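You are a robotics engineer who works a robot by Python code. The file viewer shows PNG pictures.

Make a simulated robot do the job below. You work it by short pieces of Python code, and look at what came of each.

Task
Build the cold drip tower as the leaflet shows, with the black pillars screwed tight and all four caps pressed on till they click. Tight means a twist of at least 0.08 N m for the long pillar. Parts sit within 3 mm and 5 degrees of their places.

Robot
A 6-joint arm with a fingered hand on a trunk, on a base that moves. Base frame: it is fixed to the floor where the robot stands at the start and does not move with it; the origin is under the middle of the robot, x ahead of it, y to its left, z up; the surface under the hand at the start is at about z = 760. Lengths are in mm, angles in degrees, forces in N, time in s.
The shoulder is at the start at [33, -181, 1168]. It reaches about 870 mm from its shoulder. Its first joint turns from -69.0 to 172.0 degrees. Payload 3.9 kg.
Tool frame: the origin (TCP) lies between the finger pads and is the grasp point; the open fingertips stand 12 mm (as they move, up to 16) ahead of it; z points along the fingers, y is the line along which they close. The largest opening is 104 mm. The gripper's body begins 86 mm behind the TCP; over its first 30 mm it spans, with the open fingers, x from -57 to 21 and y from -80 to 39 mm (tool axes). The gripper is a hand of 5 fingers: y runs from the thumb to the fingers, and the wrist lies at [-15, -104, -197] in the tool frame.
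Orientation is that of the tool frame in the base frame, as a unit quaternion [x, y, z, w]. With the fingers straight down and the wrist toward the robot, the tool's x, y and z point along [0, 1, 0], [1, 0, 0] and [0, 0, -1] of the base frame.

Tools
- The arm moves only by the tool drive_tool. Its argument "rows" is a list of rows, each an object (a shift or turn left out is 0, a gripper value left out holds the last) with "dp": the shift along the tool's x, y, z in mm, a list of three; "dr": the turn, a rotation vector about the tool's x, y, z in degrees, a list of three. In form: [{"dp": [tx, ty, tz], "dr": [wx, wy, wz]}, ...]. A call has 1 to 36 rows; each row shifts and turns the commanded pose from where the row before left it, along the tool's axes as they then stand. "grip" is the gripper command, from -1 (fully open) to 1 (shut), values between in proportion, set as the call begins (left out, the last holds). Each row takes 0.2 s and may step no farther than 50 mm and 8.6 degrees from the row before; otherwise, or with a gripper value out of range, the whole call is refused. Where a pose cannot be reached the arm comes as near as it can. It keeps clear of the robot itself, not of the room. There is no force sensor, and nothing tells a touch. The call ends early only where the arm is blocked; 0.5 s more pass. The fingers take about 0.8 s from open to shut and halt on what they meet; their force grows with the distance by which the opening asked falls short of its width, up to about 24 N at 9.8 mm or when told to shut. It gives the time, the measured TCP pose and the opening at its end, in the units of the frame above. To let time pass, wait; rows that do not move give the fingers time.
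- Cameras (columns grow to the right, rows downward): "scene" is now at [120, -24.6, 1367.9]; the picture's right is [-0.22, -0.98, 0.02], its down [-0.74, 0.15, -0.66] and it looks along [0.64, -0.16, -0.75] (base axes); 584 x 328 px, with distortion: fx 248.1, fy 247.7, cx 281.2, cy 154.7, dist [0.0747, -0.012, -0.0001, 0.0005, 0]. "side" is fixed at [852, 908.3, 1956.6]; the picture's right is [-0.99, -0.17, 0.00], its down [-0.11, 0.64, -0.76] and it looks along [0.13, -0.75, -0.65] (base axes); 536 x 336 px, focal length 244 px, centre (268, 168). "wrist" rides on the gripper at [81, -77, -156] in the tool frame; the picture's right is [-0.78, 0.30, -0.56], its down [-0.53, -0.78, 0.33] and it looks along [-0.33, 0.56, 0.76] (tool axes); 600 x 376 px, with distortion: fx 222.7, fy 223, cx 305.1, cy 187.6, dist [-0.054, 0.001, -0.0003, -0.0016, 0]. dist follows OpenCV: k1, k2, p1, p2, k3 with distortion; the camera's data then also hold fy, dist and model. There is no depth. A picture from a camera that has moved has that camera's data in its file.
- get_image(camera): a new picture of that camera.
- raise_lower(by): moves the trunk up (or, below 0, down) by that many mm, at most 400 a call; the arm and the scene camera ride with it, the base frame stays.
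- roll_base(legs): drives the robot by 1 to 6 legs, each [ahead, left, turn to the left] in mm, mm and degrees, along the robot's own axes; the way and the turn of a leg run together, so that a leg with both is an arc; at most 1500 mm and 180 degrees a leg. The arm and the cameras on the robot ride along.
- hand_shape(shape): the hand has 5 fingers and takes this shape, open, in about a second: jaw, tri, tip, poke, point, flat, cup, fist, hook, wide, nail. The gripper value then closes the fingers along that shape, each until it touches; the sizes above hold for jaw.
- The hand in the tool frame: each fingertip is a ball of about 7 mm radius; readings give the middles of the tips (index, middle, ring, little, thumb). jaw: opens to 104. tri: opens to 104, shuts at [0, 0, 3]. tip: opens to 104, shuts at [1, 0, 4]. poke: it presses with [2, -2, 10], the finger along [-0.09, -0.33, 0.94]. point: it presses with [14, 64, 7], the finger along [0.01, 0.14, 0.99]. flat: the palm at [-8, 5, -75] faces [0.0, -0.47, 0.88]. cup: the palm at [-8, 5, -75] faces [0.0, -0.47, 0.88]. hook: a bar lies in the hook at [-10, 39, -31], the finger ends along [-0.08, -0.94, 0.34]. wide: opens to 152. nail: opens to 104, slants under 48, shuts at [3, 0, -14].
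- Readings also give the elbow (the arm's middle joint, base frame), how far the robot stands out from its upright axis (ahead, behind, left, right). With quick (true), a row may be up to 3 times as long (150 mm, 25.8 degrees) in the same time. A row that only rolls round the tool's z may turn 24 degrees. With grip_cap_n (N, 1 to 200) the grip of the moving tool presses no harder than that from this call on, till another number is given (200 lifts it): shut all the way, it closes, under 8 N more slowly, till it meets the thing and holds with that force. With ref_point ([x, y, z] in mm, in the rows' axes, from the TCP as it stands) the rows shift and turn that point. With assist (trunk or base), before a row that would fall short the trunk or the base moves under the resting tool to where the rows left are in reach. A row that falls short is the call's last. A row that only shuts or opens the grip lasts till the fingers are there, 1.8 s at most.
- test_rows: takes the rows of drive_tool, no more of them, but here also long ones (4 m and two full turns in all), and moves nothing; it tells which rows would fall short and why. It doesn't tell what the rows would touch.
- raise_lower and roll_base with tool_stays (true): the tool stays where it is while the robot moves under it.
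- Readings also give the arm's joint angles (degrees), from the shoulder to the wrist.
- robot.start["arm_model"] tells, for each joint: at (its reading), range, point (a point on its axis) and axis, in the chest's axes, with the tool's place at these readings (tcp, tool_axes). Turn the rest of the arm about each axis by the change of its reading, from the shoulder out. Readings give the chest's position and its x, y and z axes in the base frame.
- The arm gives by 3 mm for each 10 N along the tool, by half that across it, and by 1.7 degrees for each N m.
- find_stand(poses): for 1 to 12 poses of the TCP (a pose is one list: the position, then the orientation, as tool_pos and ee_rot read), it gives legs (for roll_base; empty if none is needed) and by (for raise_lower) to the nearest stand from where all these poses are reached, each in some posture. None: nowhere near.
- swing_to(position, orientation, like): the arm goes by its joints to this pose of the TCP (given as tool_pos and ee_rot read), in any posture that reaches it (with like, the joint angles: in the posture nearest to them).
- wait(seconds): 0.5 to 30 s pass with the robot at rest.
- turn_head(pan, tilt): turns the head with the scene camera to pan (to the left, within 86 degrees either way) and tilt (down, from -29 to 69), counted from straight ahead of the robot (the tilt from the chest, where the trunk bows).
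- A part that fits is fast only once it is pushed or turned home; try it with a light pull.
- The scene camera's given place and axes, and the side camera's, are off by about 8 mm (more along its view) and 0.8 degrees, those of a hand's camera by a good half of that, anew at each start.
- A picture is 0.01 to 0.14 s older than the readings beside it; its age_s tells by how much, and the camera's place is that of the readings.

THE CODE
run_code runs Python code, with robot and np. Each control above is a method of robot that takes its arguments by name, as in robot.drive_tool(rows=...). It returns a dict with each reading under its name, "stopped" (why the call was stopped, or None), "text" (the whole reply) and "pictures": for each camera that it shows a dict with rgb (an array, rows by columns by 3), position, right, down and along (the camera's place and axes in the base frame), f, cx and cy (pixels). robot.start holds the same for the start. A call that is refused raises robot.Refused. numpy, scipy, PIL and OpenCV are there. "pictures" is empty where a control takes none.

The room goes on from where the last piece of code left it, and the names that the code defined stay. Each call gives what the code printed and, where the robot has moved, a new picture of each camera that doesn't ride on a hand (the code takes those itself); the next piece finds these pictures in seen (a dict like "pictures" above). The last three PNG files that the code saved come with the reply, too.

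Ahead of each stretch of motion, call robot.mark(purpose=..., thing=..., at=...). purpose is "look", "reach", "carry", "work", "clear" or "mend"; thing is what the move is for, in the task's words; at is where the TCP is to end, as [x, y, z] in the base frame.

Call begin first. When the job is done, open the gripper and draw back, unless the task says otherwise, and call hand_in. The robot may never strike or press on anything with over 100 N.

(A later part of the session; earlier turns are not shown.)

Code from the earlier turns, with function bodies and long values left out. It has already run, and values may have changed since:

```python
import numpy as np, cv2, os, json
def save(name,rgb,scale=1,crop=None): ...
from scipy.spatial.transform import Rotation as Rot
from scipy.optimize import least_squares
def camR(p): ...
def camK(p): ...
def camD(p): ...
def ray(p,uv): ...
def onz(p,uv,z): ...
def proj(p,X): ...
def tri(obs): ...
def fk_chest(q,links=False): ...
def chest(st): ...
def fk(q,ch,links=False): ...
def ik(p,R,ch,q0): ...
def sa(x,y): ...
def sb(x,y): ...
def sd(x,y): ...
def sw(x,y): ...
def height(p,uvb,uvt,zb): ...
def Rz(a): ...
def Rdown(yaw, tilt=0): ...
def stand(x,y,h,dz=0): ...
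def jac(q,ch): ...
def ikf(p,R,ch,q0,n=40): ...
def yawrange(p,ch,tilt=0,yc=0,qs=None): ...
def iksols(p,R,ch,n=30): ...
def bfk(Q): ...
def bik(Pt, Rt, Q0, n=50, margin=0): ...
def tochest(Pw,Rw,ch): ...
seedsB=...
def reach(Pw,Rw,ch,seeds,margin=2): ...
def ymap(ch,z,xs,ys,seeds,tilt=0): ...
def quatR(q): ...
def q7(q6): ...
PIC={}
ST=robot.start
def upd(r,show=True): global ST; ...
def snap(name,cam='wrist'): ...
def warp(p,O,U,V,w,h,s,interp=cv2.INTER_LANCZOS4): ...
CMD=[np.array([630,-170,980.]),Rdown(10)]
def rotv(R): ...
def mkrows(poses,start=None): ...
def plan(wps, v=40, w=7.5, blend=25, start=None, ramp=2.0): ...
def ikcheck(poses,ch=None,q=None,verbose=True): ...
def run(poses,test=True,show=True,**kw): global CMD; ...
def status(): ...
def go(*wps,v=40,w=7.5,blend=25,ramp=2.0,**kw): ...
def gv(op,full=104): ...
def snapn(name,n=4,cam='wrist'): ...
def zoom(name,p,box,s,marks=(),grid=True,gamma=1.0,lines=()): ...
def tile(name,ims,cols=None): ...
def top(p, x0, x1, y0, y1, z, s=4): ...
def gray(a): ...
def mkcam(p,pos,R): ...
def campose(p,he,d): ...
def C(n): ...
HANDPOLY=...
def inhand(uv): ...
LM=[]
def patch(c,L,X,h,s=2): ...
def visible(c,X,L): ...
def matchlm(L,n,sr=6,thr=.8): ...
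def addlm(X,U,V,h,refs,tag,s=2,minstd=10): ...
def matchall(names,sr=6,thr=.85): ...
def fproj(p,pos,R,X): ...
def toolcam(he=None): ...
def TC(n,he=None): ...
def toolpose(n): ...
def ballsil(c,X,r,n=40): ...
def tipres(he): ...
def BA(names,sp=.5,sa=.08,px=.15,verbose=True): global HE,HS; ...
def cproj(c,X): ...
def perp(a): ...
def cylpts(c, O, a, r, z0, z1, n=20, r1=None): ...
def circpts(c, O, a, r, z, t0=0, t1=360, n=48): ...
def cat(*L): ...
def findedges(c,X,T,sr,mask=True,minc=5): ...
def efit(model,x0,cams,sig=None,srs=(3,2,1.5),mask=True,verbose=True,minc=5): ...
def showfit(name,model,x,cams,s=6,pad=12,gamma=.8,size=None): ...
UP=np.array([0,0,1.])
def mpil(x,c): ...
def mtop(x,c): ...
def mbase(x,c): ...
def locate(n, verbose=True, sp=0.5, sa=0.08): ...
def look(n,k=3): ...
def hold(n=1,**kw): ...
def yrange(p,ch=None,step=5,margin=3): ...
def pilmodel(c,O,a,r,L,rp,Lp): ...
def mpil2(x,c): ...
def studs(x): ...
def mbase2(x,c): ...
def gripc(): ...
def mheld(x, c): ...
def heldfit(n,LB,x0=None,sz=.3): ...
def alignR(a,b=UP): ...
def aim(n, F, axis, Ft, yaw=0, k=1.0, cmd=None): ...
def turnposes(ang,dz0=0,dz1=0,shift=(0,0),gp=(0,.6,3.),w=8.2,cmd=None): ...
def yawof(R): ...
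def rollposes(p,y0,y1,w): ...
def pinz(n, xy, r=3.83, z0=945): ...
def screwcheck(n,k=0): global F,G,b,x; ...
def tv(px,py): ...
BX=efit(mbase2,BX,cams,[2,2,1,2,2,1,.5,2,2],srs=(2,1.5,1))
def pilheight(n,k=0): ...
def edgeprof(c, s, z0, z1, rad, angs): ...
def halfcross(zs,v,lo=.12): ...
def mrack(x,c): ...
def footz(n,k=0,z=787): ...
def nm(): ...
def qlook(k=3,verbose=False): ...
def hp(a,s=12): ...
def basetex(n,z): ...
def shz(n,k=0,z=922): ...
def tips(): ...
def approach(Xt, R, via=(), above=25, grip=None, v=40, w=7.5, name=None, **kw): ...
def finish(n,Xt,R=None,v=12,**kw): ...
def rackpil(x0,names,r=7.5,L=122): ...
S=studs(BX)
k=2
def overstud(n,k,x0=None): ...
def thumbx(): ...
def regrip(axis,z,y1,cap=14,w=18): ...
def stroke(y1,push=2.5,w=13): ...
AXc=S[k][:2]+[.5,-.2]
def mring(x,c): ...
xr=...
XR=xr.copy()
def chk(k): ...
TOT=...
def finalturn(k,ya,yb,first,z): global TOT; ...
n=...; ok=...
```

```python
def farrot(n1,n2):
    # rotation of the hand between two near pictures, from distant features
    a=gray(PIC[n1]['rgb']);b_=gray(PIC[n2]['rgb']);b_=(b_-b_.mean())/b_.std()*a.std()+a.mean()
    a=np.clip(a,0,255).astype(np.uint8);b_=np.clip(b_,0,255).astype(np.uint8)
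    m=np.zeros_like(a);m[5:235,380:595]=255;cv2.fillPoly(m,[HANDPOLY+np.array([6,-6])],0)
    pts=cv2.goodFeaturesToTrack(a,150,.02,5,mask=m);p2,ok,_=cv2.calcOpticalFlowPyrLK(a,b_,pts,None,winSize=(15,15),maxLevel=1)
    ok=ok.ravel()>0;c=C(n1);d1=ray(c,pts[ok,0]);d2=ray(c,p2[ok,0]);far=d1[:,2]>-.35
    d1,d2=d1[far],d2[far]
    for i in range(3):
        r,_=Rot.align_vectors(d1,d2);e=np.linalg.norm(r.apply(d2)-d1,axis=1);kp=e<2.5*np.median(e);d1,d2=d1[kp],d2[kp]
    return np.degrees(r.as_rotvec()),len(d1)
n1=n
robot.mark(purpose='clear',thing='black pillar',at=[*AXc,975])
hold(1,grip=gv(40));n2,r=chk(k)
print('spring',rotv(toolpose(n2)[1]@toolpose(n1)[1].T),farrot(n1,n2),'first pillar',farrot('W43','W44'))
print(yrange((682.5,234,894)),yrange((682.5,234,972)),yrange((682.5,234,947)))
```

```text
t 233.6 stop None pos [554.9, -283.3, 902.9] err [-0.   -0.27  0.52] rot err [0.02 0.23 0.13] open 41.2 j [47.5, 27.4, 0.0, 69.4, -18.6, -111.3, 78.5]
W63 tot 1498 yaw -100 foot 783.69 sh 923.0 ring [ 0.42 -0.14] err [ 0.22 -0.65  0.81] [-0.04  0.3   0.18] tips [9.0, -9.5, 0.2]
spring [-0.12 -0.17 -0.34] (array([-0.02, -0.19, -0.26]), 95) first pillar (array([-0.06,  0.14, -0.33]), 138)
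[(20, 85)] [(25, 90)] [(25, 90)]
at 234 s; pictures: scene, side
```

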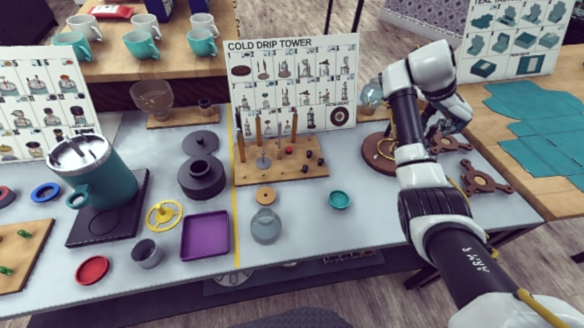

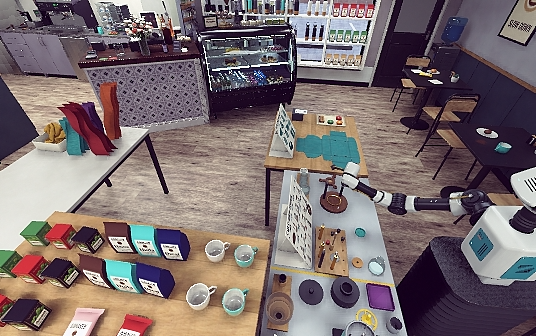

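```python
print('filter top',tri([(C('W3'),sw(362,347)),(C('W4'),sw(166,311)),(C('W1'),sw(453,152))]))
print('rod top',tri([(C('W3'),sw(445,364)),(C('W4'),sw(286,280)),(C('W1'),sw(571,101))]))
p3=rackpil((682.3,233.5),['W1','W2','W3','W4']);print(p3)
R=Rdown(40);g=np.r_[p3,893]
robot.mark(purpose='reach',thing='black pillar',at=g.tolist())
n=approach(g,R,via=[(np.r_[CMD[0][:2],972],Rdown(-85)),(np.array([630,-100,975.]),Rdown(-10)),(np.array([665,80,975.]),Rdown(25)),(g+[0,0,80],R)],above=22,w=8.3)
p3=rackpil(p3,['W1','W3','W4','W45',n]);g=np.r_[p3,893]-R@np.array([0,.3,0]);print(p3)
finish(n,g,grip=gv(28))
hold(1,grip=1,grip_cap_n=14);print(tips())
n=qlook(verbose=True);tp,tR=toolpose(n);LB=tp[2]-771.9;print(LB)
x,F,G=heldfit(n,LB)
save('w.png',PIC[n]['rgb'],2)
```

```text
filter top (array([603.12, 172.4 , 827.29]), [array([ 0.3, -0.6]), array([-0.2,  0.7]), array([0.1, 0.2])])
rod top (array([621.11, 122.18, 917.58]), [array([-0.1,  0.2]), array([ 0.2, -0.1]), array([-0.1, -0.2])])
fit [681.95 233.84   7.51  -0.42  -0.54] sd [0.16 0.22 0.03 0.24 0.34] n [43, 30, 50, 50] med 0.11
[681.43 233.18]
ik worst 0.01 margin 2.1 end [ 57. -15.  68.   6. -88. -24.]
t 238.7 stop None pos [681.7, 231.5, 914.2] err [ 0.27 -1.68 -0.8 ] rot err [-0.31  0.15  0.2 ] open 41.2 j [57.8, -15.4, 0.0, 68.1, 5.7, -88.1, -24.4]
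W64: 8 lm, corr [-0.42 -0.88  0.01 -0.06  0.04 -0.12] med 0.20 tool [680.47 231.97 915.8 ] vs cmd [-0.96 -1.22  0.8 ] [-0.43  0.26  0.3 ]
fit [682.2  234.24   7.58  -0.13  -0.2 ] sd [0.13 0.11 0.03 0.18 0.16] n [43, 50, 50, 50, 42] med 0.19
[682.04 234.  ]
t 239.9 stop None pos [682.6, 234.3, 890.8] err [-0.17 -0.72 -1.4 ] rot err [-0.31  0.15  0.2 ] open 26.3 j [56.1, -15.4, 0.0, 66.4, 5.6, -84.9, -25.1]
t 241.3 stop None pos [682.5, 234.5, 890.8] err [-0.27 -0.52 -1.4 ] rot err [-0.31  0.15  0.2 ] open 7.0 j [56.1, -15.4, 0.0, 66.4, 5.6, -84.9, -25.1]
[[10.0, 9.1, 4.0], [-9.8, 10.0, 4.0], [-1.2, -12.8, 3.2]]
W65: 7 lm, corr [ 1.05  0.03  0.38 -0.05 -0.13  0.19] med 0.15 tool [681.28 233.89 891.43] vs cmd [-1.49 -1.13 -0.77] [-0.28  0.12  0.35]
119.52581289639011
fit [  0.23   0.83  -0.02   0.29 119.53   7.53] sd [0.37 0.33 0.17 0.15 0.3  0.05] n [69] med 0.06
grip centre [-0.31  0.56  3.73] foot [681.27 233.48 771.9 ] top [681.76 234.59 888.42] lean deg [0.24 0.55]
at 241 s; pictures: scene, side, w.png
```

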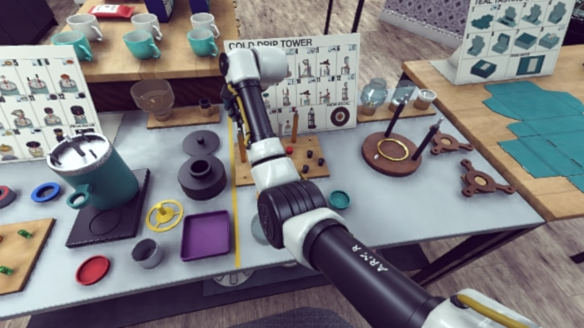

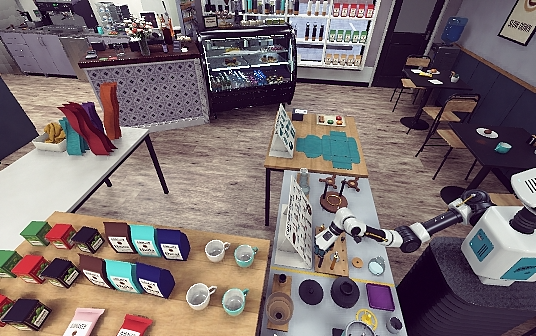

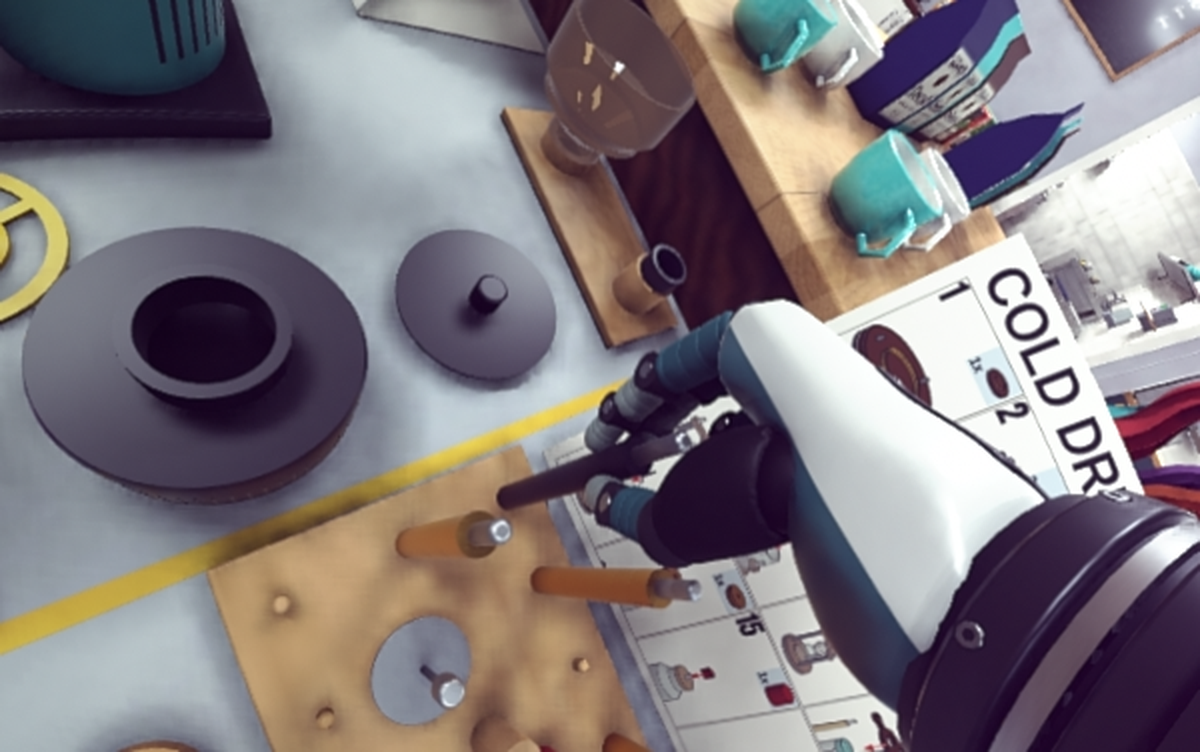

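```python
k=1;R1=Rdown(68);print(yrange((*S[k][:2],908)),yrange((*S[k][:2],930)))
z0=850+LB
wp=[(np.r_[CMD[0][:2],z0],Rdown(40)),(np.array([588,150,z0]),Rdown(62)),(np.array([572,40,z0-15]),Rdown(65)),(np.array([S[k][0],S[k][1],z0-22]),R1),(np.array([S[k][0],S[k][1],807+LB]),R1)]
ps=plan(wp,v=30,blend=12);wv,mm=ikcheck(ps);print([np.round(p).tolist() for p,_ in ps[:10]])
for p_ in[(588,150,z0),(572,40,z0-15),(600,165,z0),(572,-60,z0-15)]: print(p_,yrange(p_,margin=1))
```

```text
[(-80, 75)] [(-70, 70)]
ik worst 11.36 margin 0.0 end [  50.   43.   73.   73. -107.  -60.]
[[683.0, 235.0, 904.0], [683.0, 235.0, 927.0], [683.0, 235.0, 957.0], [667.0, 221.0, 970.0], [645.0, 202.0, 970.0], [624.0, 182.0, 970.0], [602.0, 162.0, 970.0], [586.0, 139.0, 968.0], [582.0, 110.0, 964.0], [578.0, 81.0, 960.0]]
(588, 150, np.float64(969.5258128963901)) [(5, 45)]
(572, 40, np.float64(954.5258128963901)) [(-70, 60)]
(600, 165, np.float64(969.5258128963901)) [(10, 55)]
(572, -60, np.float64(954.5258128963901)) [(-65, 75)]
at 241 s; pictures: none, as the robot has not moved
```

```python
R1=Rdown(65)
wp=[(np.r_[CMD[0][:2],z0],Rdown(40)),(np.array([592,152,z0]),Rdown(35)),(np.array([574,40,z0-15]),Rdown(42)),(np.array([S[k][0],S[k][1],z0-22]),R1),(np.array([S[k][0],S[k][1],807+LB]),R1)]
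ps=plan(wp,v=30,blend=12);wv,mm=ikcheck(ps);assert wv<.5
robot.mark(purpose='carry',thing='black pillar',at=[*S[k][:2],907])
run(ps)
def overstud(n,k,x0=None):
    x,F,G=heldfit(n,LB,x0)
    r=efit(mring,XR,[C(n)],[4,4,.01,.01,.01,.01],srs=(3,2,1.5,1),verbose=False)[:2]-XR[:2]
    s=studs(BX)[k]+np.r_[r,0];print('ring',r,'stud',s[:2],'foot-stud',F-s)
    return x,F,G,s
n=qlook(verbose=True);x,F,G,s=overstud(n,k)
ps=plan([aim(n,F,G-F,[s[0],s[1],801.5])],v=10);assert ikcheck(ps)[0]<.5;run(ps)
n=qlook();x,F,G,s=overstud(n,k,x)
if np.linalg.norm((F-s)[:2])>1.3:
    go(aim(n,F,G-F,[s[0],s[1],798.5],k=0),v=10);n=qlook();x,F,G,s=overstud(n,k,x)
if np.linalg.norm((F-s)[:2])<1.3:
    d=s-F;go((CMD[0]+[d[0],d[1],797-F[2]],CMD[1]),(CMD[0]+[d[0],d[1],787-F[2]],CMD[1]),v=3.5,ramp=0,blend=0)
    n=qlook(verbose=True);x,F,G,s=overstud(n,k,x)
showfit('a.png',mheld,x,[TC(n)],6,20)
```

```text
ik worst 0.05 margin 2.0 end [  48.   44.   76.   73. -105.  -57.]
t 245.8 stop None pos [571.7, -170.5, 927.5] err [-0.94 -0.09  0.97] rot err [0.16 0.2  0.04] open 0.0 j [48.0, 43.9, 0.0, 76.8, 73.4, -105.7, -55.6]
W66: 68 lm, corr [ 0.36 -0.16 -0.02 -0.01 -0.04 -0.08] med 0.11 tool [ 570.61 -172.63  926.1 ] vs cmd [-2.03 -2.22 -0.42] [0.11 0.02 0.05]
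fit [ -1.     8.37   2.52   0.43 119.54   7.44] sd [0.36 0.38 0.29 0.26 0.3  0.09] n [25] med 0.51
grip centre [-0.91  8.55  3.03] foot [ 568.46 -170.96  806.56] top [ 575.05 -165.46  923.11] lean deg [3.23 2.7 ]
ring [-0.13  0.13] stud [ 572.51 -170.28] foot-stud [ -4.05  -0.68 806.56]
ik worst 0.0 margin 12.1 end [  45.   47.   77.   79. -100.  -58.]
t 246.8 stop None pos [569.0, -176.9, 920.7] err [-0.95 -1.55 -0.48] rot err [-0.17  0.33  0.04] open 0.0 j [44.5, 47.1, 0.0, 78.0, 78.9, -100.6, -57.0]
fit [ -1.43   7.76   0.31   0.38 119.54   7.45] sd [0.36 0.36 0.22 0.27 0.3  0.09] n [22] med 0.24
grip centre [-0.91  8.55  3.03] foot [ 575.61 -172.    802.08] top [ 574.2  -170.92  918.86] lean deg [-0.69  0.53]
ring [ 0.33 -0.2 ] stud [ 572.97 -170.61] foot-stud [  2.65  -1.4  802.08]
t 247.4 stop None pos [567.5, -175.5, 918.5] err [ 0.2  -1.55  0.9 ] rot err [-0.31  0.24  0.04] open 0.0 j [43.4, 47.5, 0.0, 78.8, 79.5, -99.9, -56.9]
fit [ -1.33   7.73  -2.42   3.45 119.55   7.4 ] sd [0.35 0.37 0.25 0.24 0.3  0.09] n [23] med 0.34
grip centre [-0.91  8.55  3.03] foot [ 577.15 -168.88  799.09] top [ 571.87 -169.41  915.6 ] lean deg [-2.59 -0.26]
ring [ 0.27 -0.09] stud [ 572.91 -170.5 ] foot-stud [  4.25   1.62 799.09]
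at 247 s; pictures: scene, side, a.png
```

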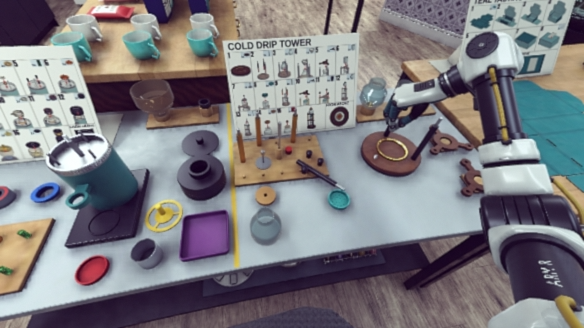

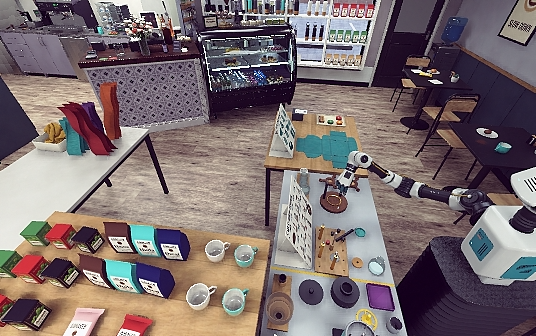

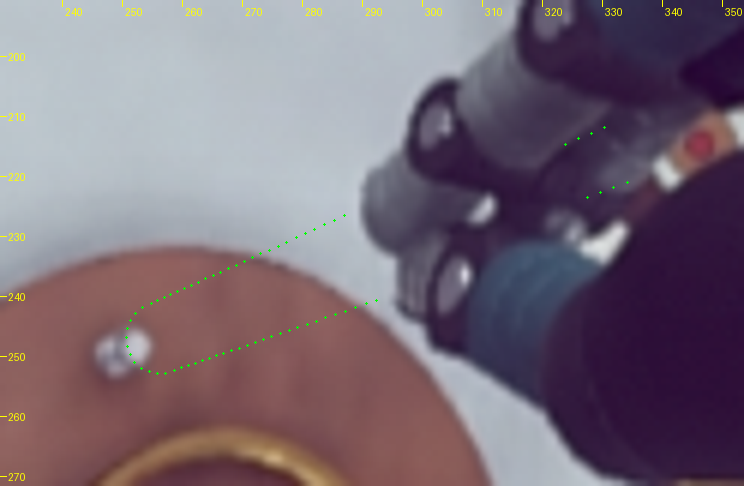

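```python
s=snapn('S4',8,'scene');d=snapn('D4',8,'side');n=qlook(4,True)
save('w.png',PIC[n]['rgb'],2)
tile('a.png',[zoom(None,PIC['S2'],(225,95,365,225),7),zoom(None,s,(225,95,365,225),7)])
tile('b.png',[zoom(None,PIC['D3'],(305,215,395,285),10),zoom(None,d,(305,215,395,285),10)])
print(ST['fingertips'])
```

```text
W69: 66 lm, corr [-0.5  -0.84 -0.18 -0.04  0.05 -0.  ] med 0.15 tool [ 567.27 -175.98  918.09] vs cmd [-0.03 -2.03  0.5 ] [-0.31  0.24  0.07]
[[8.6, 2.7, 3.6], [-9.4, 1.3, 3.4], [-24.7, -4.3, -64.6], [-36.7, -6.0, -70.7], [-0.3, -2.6, 2.1]]
at 247 s; pictures: w.png, a.png, b.png
```

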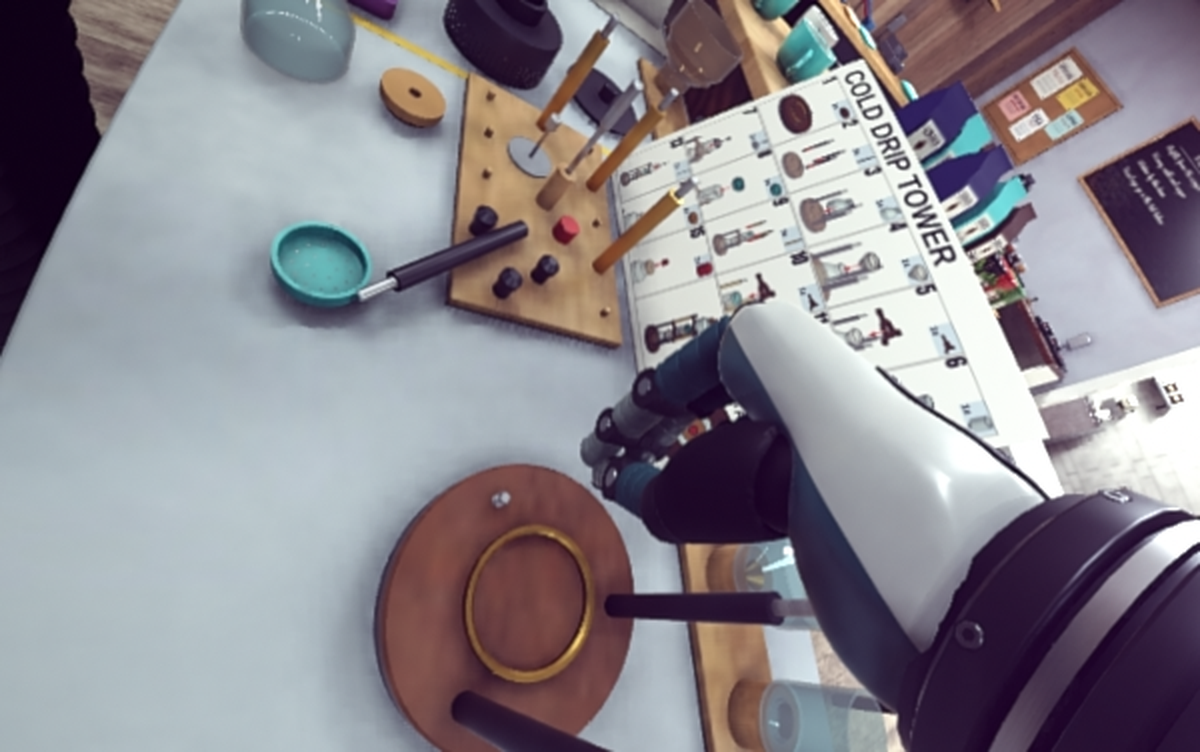

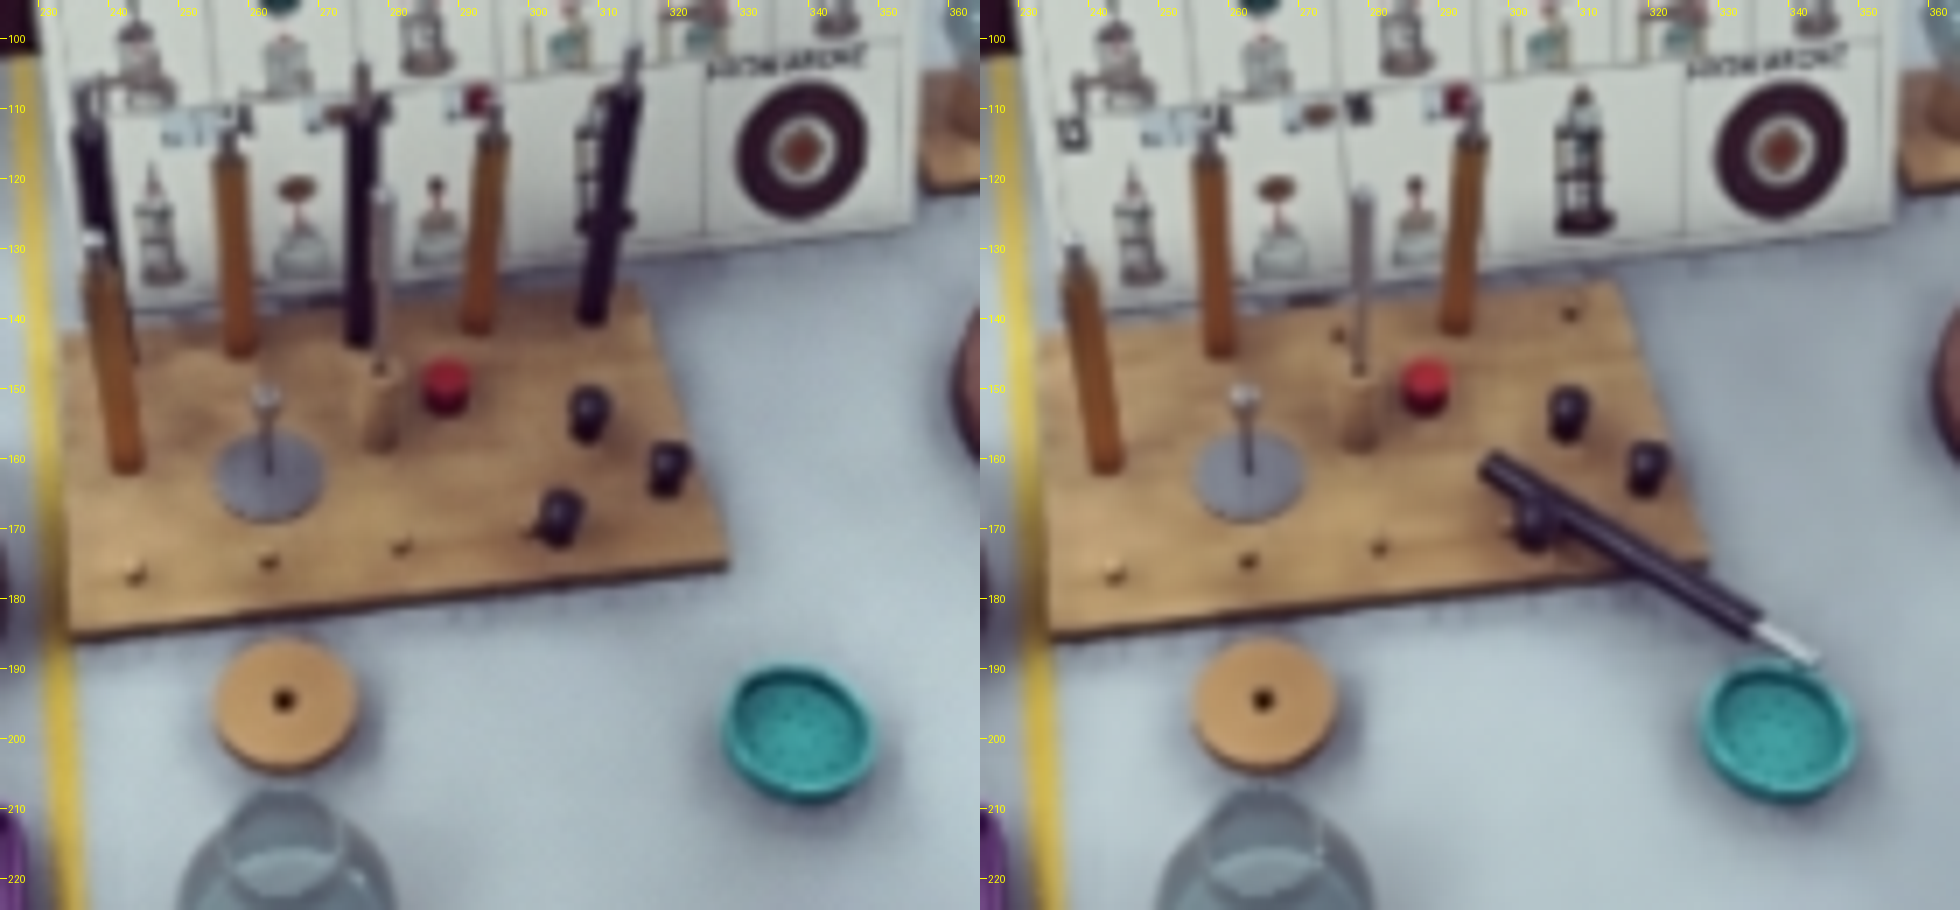

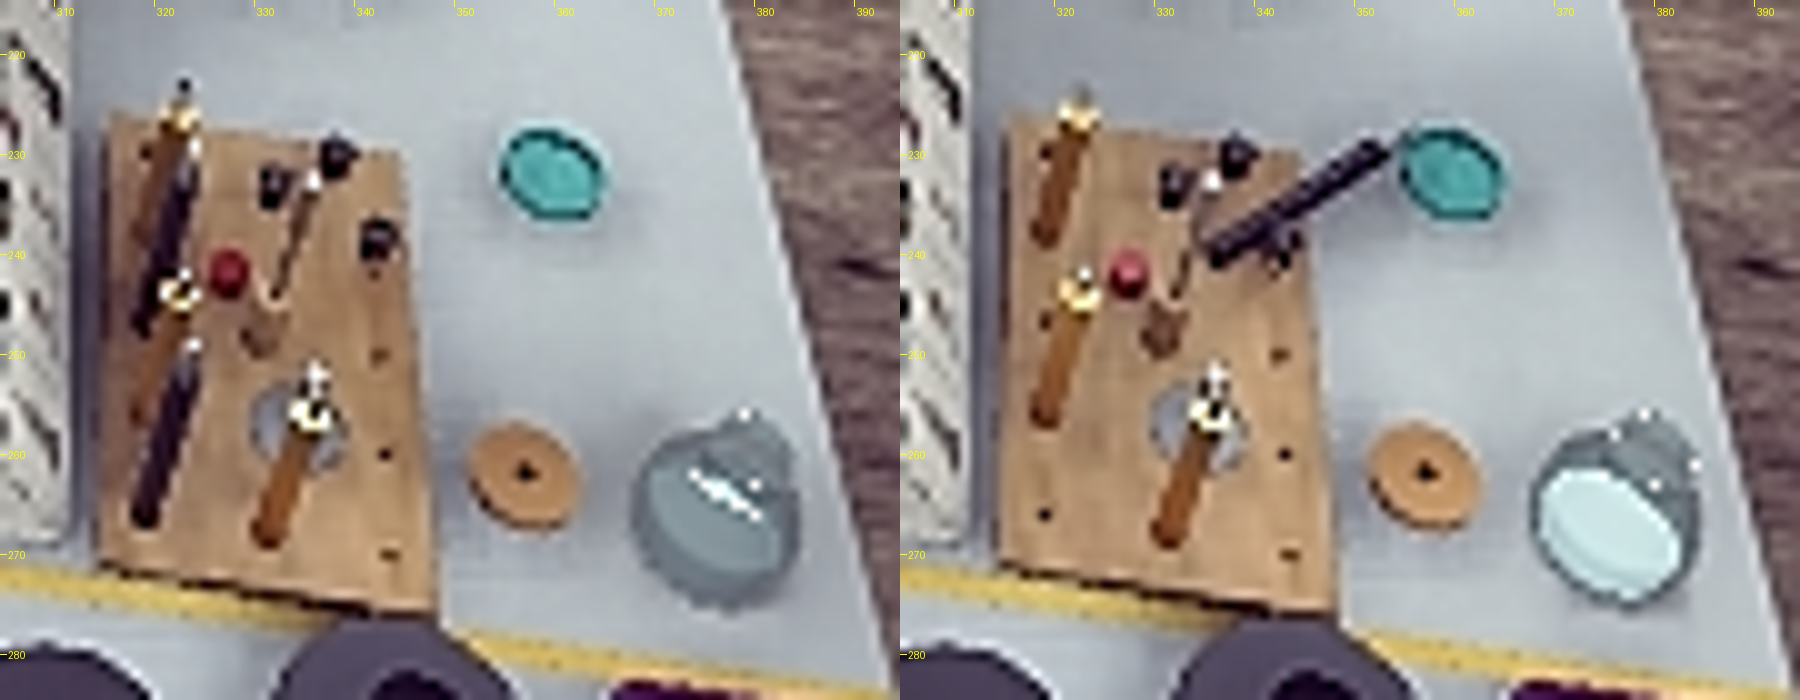

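```python
WN=['W0','W1','W2','W3','W4','W6','W7','W11','W13','W24','W45','W47','W53','W64','W69']
SN=['S0','S1','S2','S4']
for n_ in SN:
    PIC[n_]['cam']='scene'
# coarse head camera offset from a few known points
obs=[('S2',(338.0,116.0),[L['X'] for L in LM if L['tag']=='leaf'][0])]
pts3=np.array([[596,-231.9,787],[459,-19.5,772],[492,182,778],[735,-167.8,764],[873.3,-165.5,1026],[543,-18.6,770.7]])
print(proj(PIC['S2'],pts3),proj(PIC['S0'],pts3))
uv2=np.array([[392,150],[338.5,199],[264.5,194.5],[355,127],[359,33],[327.5,175]])
uv0=np.array([[305.5,151],[244,207.5],[165,209],[275.5,129.5],[264,35],[240,182]])
f=lambda h: np.r_[(fproj(PIC['S2'],*campose(PIC['S2'],h,np.zeros(6)),pts3)-uv2).ravel(),(fproj(PIC['S0'],*campose(PIC['S0'],h,np.zeros(6)),pts3)-uv0).ravel(),h/np.array([8,8,10,.8,.8,.8])]
r_=least_squares(f,np.zeros(6));HS=r_.x;print(HS,r_.fun.round(1))
for L in LM:
    if L['tag']=='tab' and abs(L['X'][0]-543.4)<3 and L['X'][1]<0: L['dead']=True
matchall(WN+SN,8,.85);BA(WN+SN,verbose=8);matchall(WN+SN,4);BA(WN+SN,verbose=8)
```

```text
[[396.86 152.96]
 [342.45 200.85]
 [267.91 197.23]
 [359.44 129.76]
 [366.18  35.91]
 [333.49 176.45]] [[309.49 154.58]
 [247.77 208.38]
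 [167.4  211.49]
 [279.7  132.58]
 [270.08  38.48]
 [243.68 183.18]]
[ 5.65 -2.43 -3.65 -0.69  0.53  0.58] [-0.5 -0.4 -0.6 -1.3 -0.4  0.5 -0.2 -0.2  1.6  0.1  1.6 -1.4 -0.3  1.1  0.1 -1.2 -1.2  1.4  0.   0.9  0.6  1.2 -0.1 -0.7  0.7 -0.3 -0.4 -0.9  0.7  0.7]
HE [-3.23 -3.27 -1.32 -0.14  0.12 -0.4 ] sd [0.39 0.3  0.59 0.04 0.04 0.04] HS [ 5.3   4.35 -6.26 -0.46  0.6   0.1 ] nLM 221
W47 125 med px 0.06 [-0.35  0.86 -0.62  0.02  0.07 -0.  ]
W53 21 med px 0.12 [ 0.11  0.23  0.1  -0.09  0.02  0.08]
W64 13 med px 0.08 [ 0.25 -1.37 -0.46 -0.    0.03 -0.14]
W69 89 med px 0.06 [-0.87 -0.84 -0.46 -0.01 -0.01 -0.02]
S0 143 med px 0.09 [-0.07  0.04  0.21 -0.02  0.02  0.02]
S1 130 med px 0.08 [-0.01 -0.02 -0.05  0.01  0.01  0.01]
S2 143 med px 0.09 [ 0.    0.03 -0.15  0.01  0.   -0.  ]
S4 148 med px 0.09 [ 0.05 -0.05 -0.    0.02  0.01 -0.  ]
HE [-3.17 -3.31 -1.21 -0.15  0.11 -0.39] sd [0.39 0.3  0.59 0.04 0.04 0.04] HS [ 5.44  5.21 -5.84 -0.4   0.59  0.1 ] nLM 219
W47 125 med px 0.06 [-0.36  0.85 -0.52  0.03  0.08 -0.01]
W53 22 med px 0.13 [ 0.08  0.29  0.01 -0.09  0.02  0.09]
W64 13 med px 0.09 [ 0.23 -1.42 -0.32 -0.01  0.05 -0.12]
W69 86 med px 0.06 [-0.83 -0.78 -0.38 -0.   -0.   -0.03]
S0 142 med px 0.08 [-0.03 -0.06  0.09 -0.01  0.01  0.02]
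S1 128 med px 0.08 [-0.03  0.04 -0.01  0.01  0.01  0.01]
S2 143 med px 0.08 [-0.01  0.07 -0.1   0.    0.   -0.  ]
S4 149 med px 0.08 [ 0.04 -0.06  0.03  0.02  0.01 -0.  ]
at 247 s; pictures: none, as the robot has not moved
```

```python
Ff=tri([(C('W69'),sw(523,229)),(C('S4'),(297,161))]);Ft=tri([(C('W69'),sw(361,296)),(C('S4'),(343,188.5))]);print(Ff,Ft)
def mlie(x,c):
    F=x[:3];a=np.array([np.cos(np.radians(x[3]))*np.cos(np.radians(x[4])),np.sin(np.radians(x[3]))*np.cos(np.radians(x[4])),np.sin(np.radians(x[4]))])
    return cat(cylpts(c,F,a,7.5,4,130,30),cylpts(c,F,a,3.85,140,157,6),circpts(c,F,a,7.3,0,-70,70,6),circpts(c,F,a,7.3,135,-70,-35,3),circpts(c,F,a,7.3,135,35,70,3))
d_=Ft[0]-Ff[0];x0=[*Ff[0],np.degrees(np.arctan2(d_[1],d_[0])),np.degrees(np.arctan2(d_[2],np.hypot(*d_[:2])))]
XL=efit(mlie,x0,[C('W69'),C('S4')],[4,4,4,3,3],srs=(2.5,2,1.5))
showfit('a.png',mlie,XL,[C('W69'),C('S4')],8,25)
# black caps: body of revolution, rough
def mcap(x,c):
    O=[x[0],x[1],0];return cat(cylpts(c,O,UP,x[2],773,780,4),circpts(c,O,UP,x[2],771,-70,70,8),circpts(c,O,UP,x[3],x[4],70,290,14))
for xy in[(564,51),(623,25),(586,-3)]:
    xc=efit(mcap,[*xy,7.5,10,790],[C(n_) for n_ in('W0','W1','W2','W6')],[4,4,1,1,4],srs=(3,2,1.5))
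showfit('b.png',mcap,xc,[C(n_) for n_ in('W0','W1','W2','W6','W47','W69')],12,8)
```

```text
(array([593.02,  69.03, 779.95]), [array([-0.5,  0.1]), array([-0.1, -0.3])]) (array([476.47, -40.57, 780.26]), [array([ 0.5, -0.1]), array([0.1, 0.2])])
fit [ 591.87   68.55  780.6  -136.85   -0.15] sd [0.21 0.22 0.27 0.09 0.19] n [83, 79] med 0.16
fit [561.25  53.39   8.84   9.6  786.83] sd [0.1  0.12 0.11 0.12 0.29] n [14, 28, 18, 20] med 0.33
fit [621.43  27.53   7.31   9.43 784.13] sd [0.15 0.15 0.15 0.18 0.37] n [16, 26, 11, 15] med 0.42
fit [583.57  -0.56   7.81   9.   785.9 ] sd [0.12 0.13 0.13 0.13 0.32] n [18, 25, 18, 16] med 0.33
at 247 s; pictures: b.png
```

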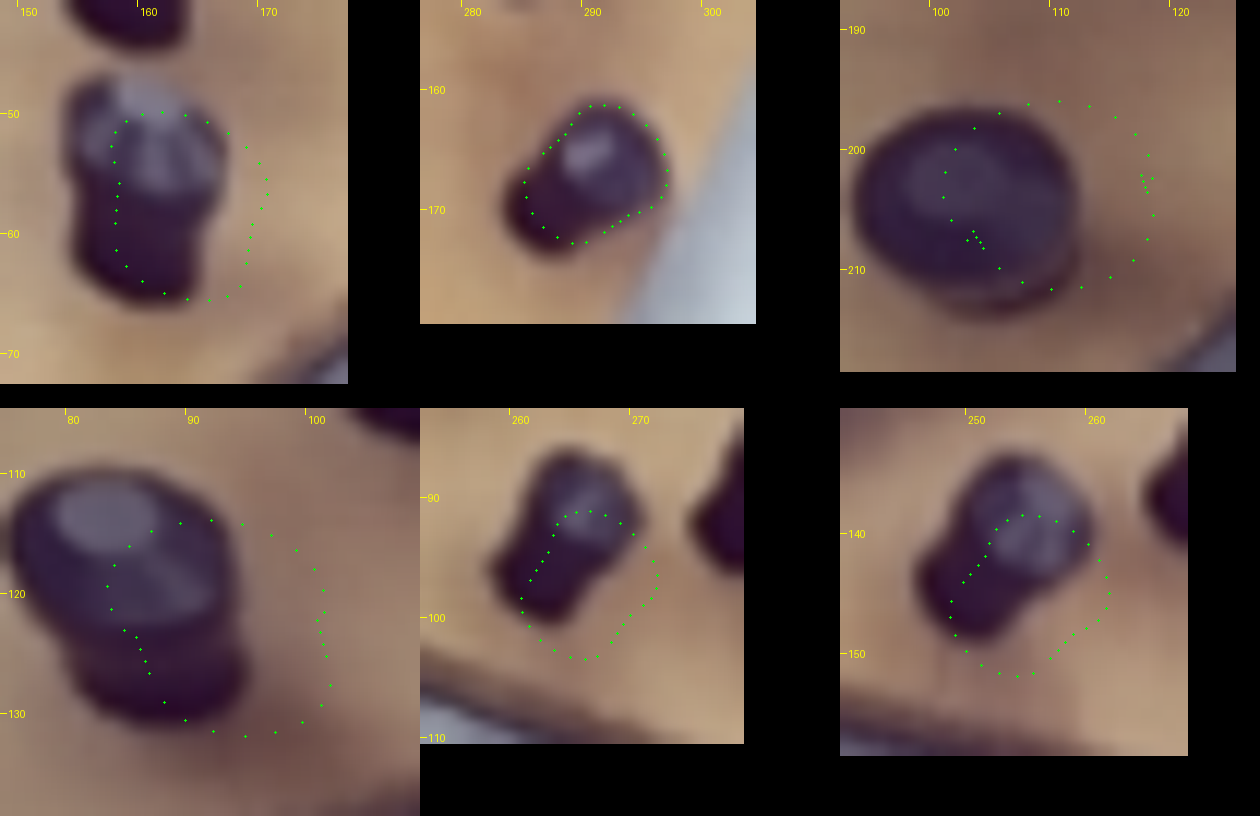

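View /workdir/runs/start0/a.png

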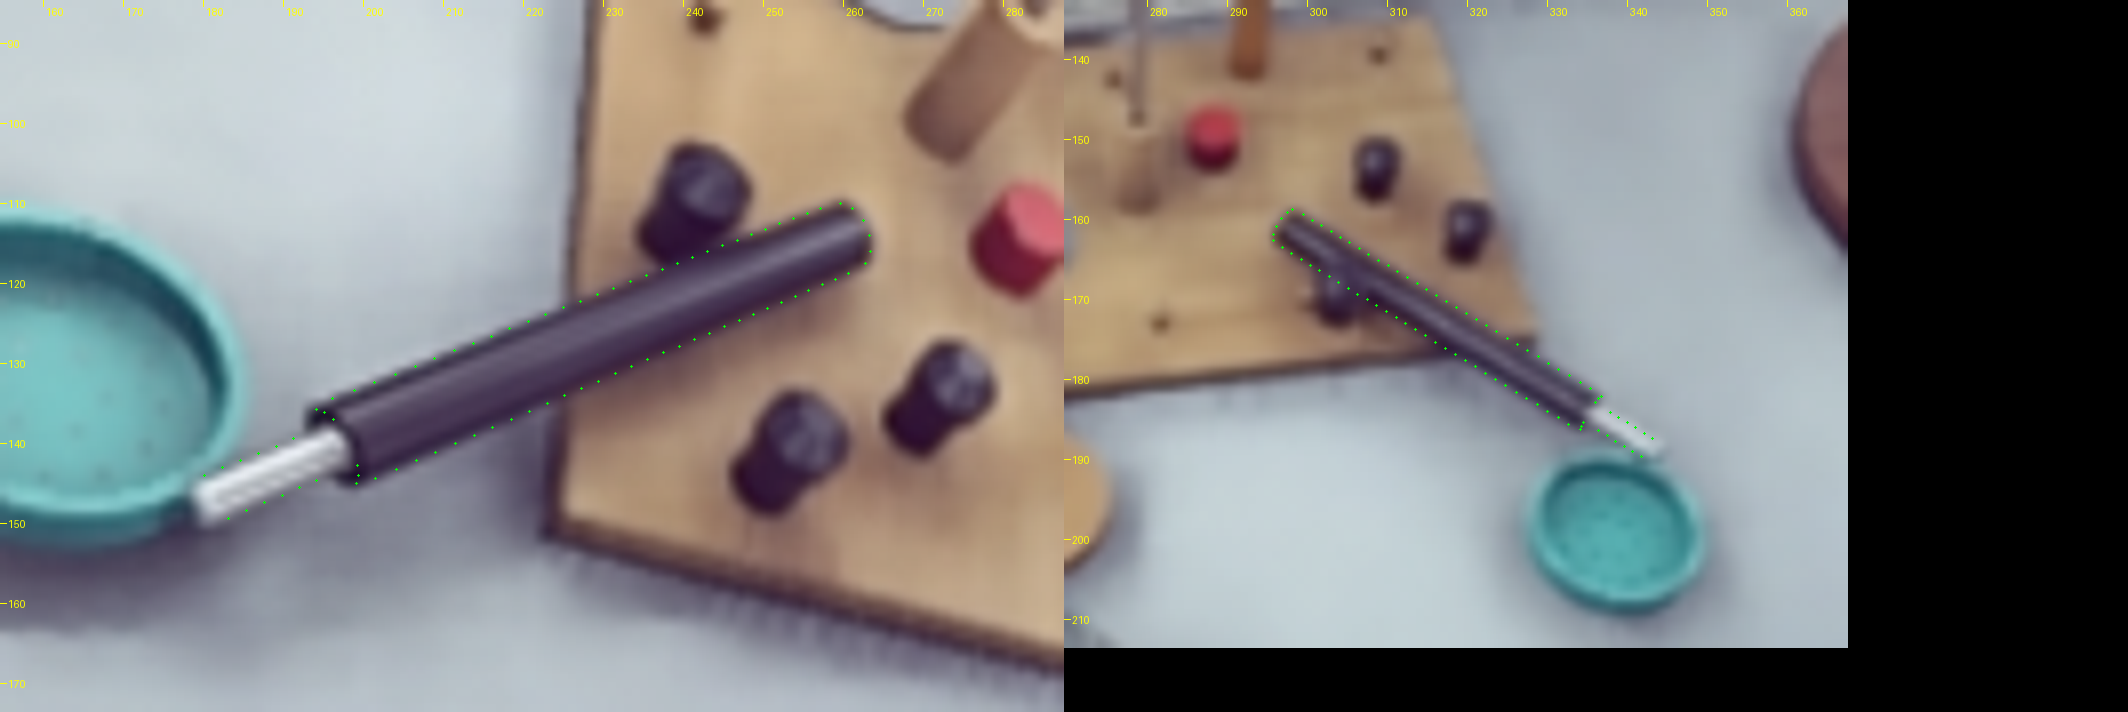

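```python
def Ry(a): return Rot.from_euler('y',a,degrees=True).as_matrix()
def Rx(a): return Rot.from_euler('x',a,degrees=True).as_matrix()
uL=np.array([np.cos(np.radians(XL[3])),np.sin(np.radians(XL[3])),0]);psi=XL[3]+90
ch=chest(ST)
for al in(20,30,40,50):
    Rp=Rdown(psi)@Ry(al);dT=np.array([np.cos(np.radians(al)),0,np.sin(np.radians(al))])
    gpos=XL[:3]+105*uL-Rp@np.array([0,0,3.3])
    print(al,'foot dir',Rp@dT,'pick',reach(gpos[None],Rp,ch,seedsB),reach((gpos+[0,0,120])[None],Rp,ch,seedsB))
    ya=np.arange(-120,181,15);Rs=[Rdown(a)@Ry(al-90) for a in ya]
    Q=reach(np.tile([572.6,-170.4,900.],(len(ya),1)),Rs,ch,seedsB)
    print('  down?',Rs[0]@dT,[(int(a),q.round().astype(int).tolist()) for a,q in zip(ya,Q) if not np.isnan(q[0])])
```

```text
20 foot dir [0.73 0.68 0.  ] pick [[  8.05  -1.86 113.66 -19.52 -78.86  55.08]] [[  21.43   -2.33  124.09  -20.2  -101.34   47.24]]
  down? [ 0. -0. -1.] [(-45, [52, 4, 40, -71, -97, 17]), (-30, [40, 3, 62, -71, -87, 4]), (-15, [31, 4, 78, -66, -76, -7]), (0, [22, 6, 91, -56, -65, -17]), (15, [15, 11, 102, -41, -57, -28]), (30, [7, 20, 110, -22, -49, -35]), (45, [-1, 35, 114, -5, -38, -36]), (60, [-10, 52, 113, 9, -20, -35]), (75, [-18, 69, 110, 42, -2, -56]), (90, [-6, 79, 95, 154, -28, -160]), (105, [9, 68, 83, 138, -57, -155]), (120, [28, 57, 66, 125, -87, -158])]
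30 foot dir [ 0.73  0.68 -0.  ] pick [[  2.44   2.66 116.86 -11.88 -70.23  62.61]] [[ 14.95   3.49 129.28 -10.15 -94.66  57.73]]
  down? [ 0. -0. -1.] [(-60, [64, 6, 24, -61, -104, 34]), (-45, [50, 5, 50, -64, -98, 16]), (-30, [40, 4, 68, -62, -88, 4]), (-15, [32, 5, 83, -55, -79, -8]), (0, [24, 8, 96, -44, -72, -20]), (15, [17, 13, 106, -28, -66, -29]), (30, [10, 24, 113, -10, -60, -35]), (45, [2, 40, 117, 9, -48, -36]), (60, [-8, 59, 115, 26, -28, -37]), (75, [-18, 80, 112, 59, -6, -58]), (90, [-3, 79, 99, 131, -32, -131]), (105, [14, 67, 86, 125, -62, -139]), (120, [32, 56, 69, 115, -90, -146])]
40 foot dir [0.73 0.68 0.  ] pick [[ -3.12   7.12 117.9   -6.13 -58.83  70.62]] [[  7.3   10.29 132.53  -2.12 -83.73  69.3 ]]
  down? [-0.  0. -1.] [(-60, [58, 7, 40, -55, -105, 31]), (-45, [48, 6, 59, -56, -98, 17]), (-30, [40, 6, 75, -52, -91, 4]), (-15, [33, 7, 88, -44, -84, -8]), (0, [26, 11, 99, -32, -79, -19]), (15, [20, 18, 108, -16, -74, -27]), (30, [13, 30, 115, 3, -68, -31]), (45, [5, 46, 117, 22, -55, -33]), (60, [-4, 63, 115, 43, -36, -41]), (75, [-7, 78, 111, 83, -25, -74]), (90, [6, 72, 99, 111, -45, -109]), (105, [21, 62, 85, 112, -72, -124]), (120, [37, 53, 69, 105, -97, -136])]
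50 foot dir [0.73 0.68 0.  ] pick [[ -7.92  10.65 116.65  -2.76 -45.34  78.46]] [[ -0.62  16.65 133.31   2.03 -69.09  80.68]]
  down? [ 0. -0. -1.] [(-75, [64, 9, 34, -46, -110, 47]), (-60, [54, 8, 53, -49, -106, 32]), (-45, [46, 8, 68, -47, -100, 18]), (-30, [40, 8, 81, -42, -94, 6]), (-15, [33, 11, 92, -33, -89, -6]), (0, [28, 15, 102, -20, -85, -15]), (15, [22, 23, 109, -3, -81, -22]), (30, [16, 35, 114, 16, -73, -26]), (45, [9, 50, 115, 36, -61, -32]), (60, [5, 63, 113, 58, -48, -47]), (75, [7, 68, 106, 85, -48, -74]), (90, [17, 64, 96, 99, -64, -98]), (105, [30, 56, 83, 101, -85, -114]), (120, [43, 49, 68, 95, -105, -128])]
at 247 s; pictures: none, as the robot has not moved
```

```python
al=30;Rp=Rdown(psi)@Ry(al);dT=np.array([np.cos(np.radians(al)),0,np.sin(np.radians(al))])
sG=104;gpos=XL[:3]+sG*uL-Rp@np.array([0,0,3.3])
robot.mark(purpose='mend',thing='black pillar',at=gpos.tolist())
n=approach(gpos,Rp,via=[(gpos+[0,0,95],Rp)],above=32,grip=gv(36),w=8.3)
XL2=efit(mlie,XL,[C('W69'),C('S4'),C(n)],[2,2,2,2,2],srs=(2.5,2,1.5))
save('w.png',PIC[n]['rgb'],2);print(ST['fingertips'])
```

```text
ik worst 0.04 margin 15.8 end [  5.   3. 121. -11. -77.  61.]
t 251.3 stop None pos [514.1, -4.1, 813.6] err [-0.7  -0.39 -1.86] rot err [0.17 0.14 0.04] open 37.2 j [4.9, 2.6, 0.0, 121.0, -11.4, -76.9, 61.0]
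W70: 69 lm, corr [0.14 0.2  0.29 0.12 0.   0.  ] med 0.14 tool [512.87  -3.96 814.21] vs cmd [-1.92 -0.25 -1.25] [0.14 0.24 0.1 ]
fit [ 592.3    69.07  780.53 -136.81   -0.15] sd [0.14 0.12 0.2  0.07 0.15] n [83, 81, 42] med 0.15
[[7.4, 25.2, 4.2], [-7.2, 25.4, 3.7], [-25.2, -7.6, -54.9], [-37.3, -8.1, -61.2], [0.2, -26.9, 3.1]]
at 251 s; pictures: scene, side, w.png
```

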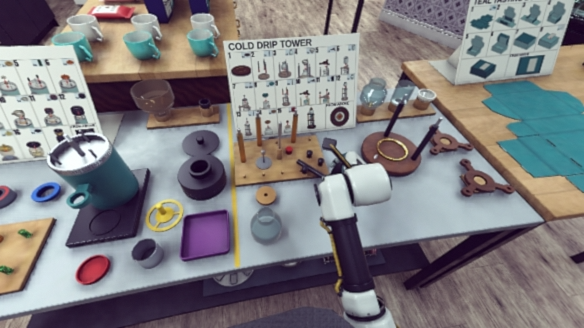

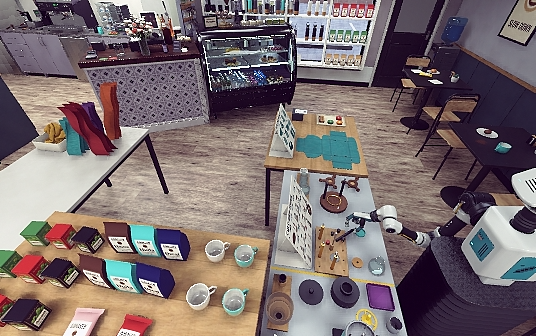

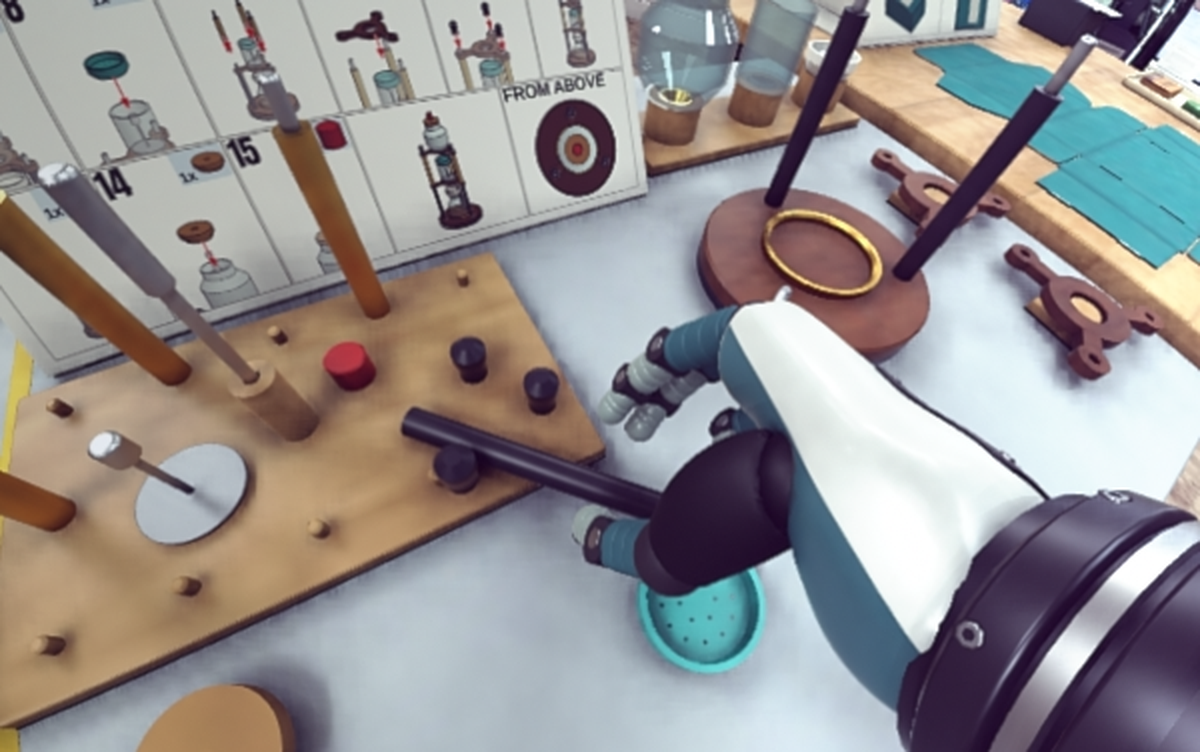

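```python
XL=XL2
CAPS=[tri([(C('W70'),sw(*a)),(C('W4'),sw(*b_)),(C('W69'),sw(*c_))]) for a,b_,c_ in[((453,462),(259,614),(487,213)),((466,349),(402,557),(549,263)),((541,377),(381,657),(511,275))]]
for c_ in CAPS: print(c_)
uL=np.array([np.cos(np.radians(XL[3])),np.sin(np.radians(XL[3])),0]);nL=np.array([-uL[1],uL[0],0]);print(nL,[(c_[0]-XL[:3])@nL for c_ in CAPS],[(c_[0]-XL[:3])@uL for c_ in CAPS])
gpos=XL[:3]+sG*uL+[0,0,-.3]-Rp@np.array([0,-.5,3.3])
finish(n,gpos,v=12,grip=gv(30))
n=qlook(verbose=True);tp,tR=toolpose(n);print('pillar pt in tool',tR.T@(XL[:3]+sG*uL-tp),tips())
zoom('a.png',PIC[n],(190,170,390,320),5,gamma=.8);
```

```text
(array([554.71,  55.64, 794.69]), [array([ 0.3, -1.1]), array([-3.1,  0.4]), array([0.4, 0.8])])
(array([611.81,  29.35, 794.83]), [array([0.3, 0.5]), array([ 0.4, -0.1]), array([ 0.2, -0.2])])
(array([576.35,   2.03, 796.91]), [array([-0.2,  1.3]), array([0.6, 0.7]), array([ 0.7, -0.1])])
[ 0.68 -0.73  0.  ] [np.float64(-15.932719335290871), np.float64(42.30591757148737), np.float64(37.96422604577452)] [np.float64(36.59553987387866), np.float64(12.954796952948678), np.float64(57.507027139572855)]
t 252.6 stop None pos [516.8, -5.3, 783.5] err [-0.73 -1.94 -0.83] rot err [0.17 0.14 0.04] open 29.5 j [3.1, 2.6, 0.0, 116.6, -11.8, -70.8, 62.4]
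W71: 45 lm, corr [-0.21 -0.08  0.6   0.   -0.02 -0.01] med 0.16 tool [516.08  -4.22 784.11] vs cmd [-1.46 -0.86 -0.23] [0.14 0.27 0.14]
pillar pt in tool [-0.28 -1.24  3.97] [[9.0, 22.2, 3.6], [-9.5, 21.0, 4.2], [0.1, -22.6, 2.8]]
at 253 s; pictures: scene, side, a.png
```

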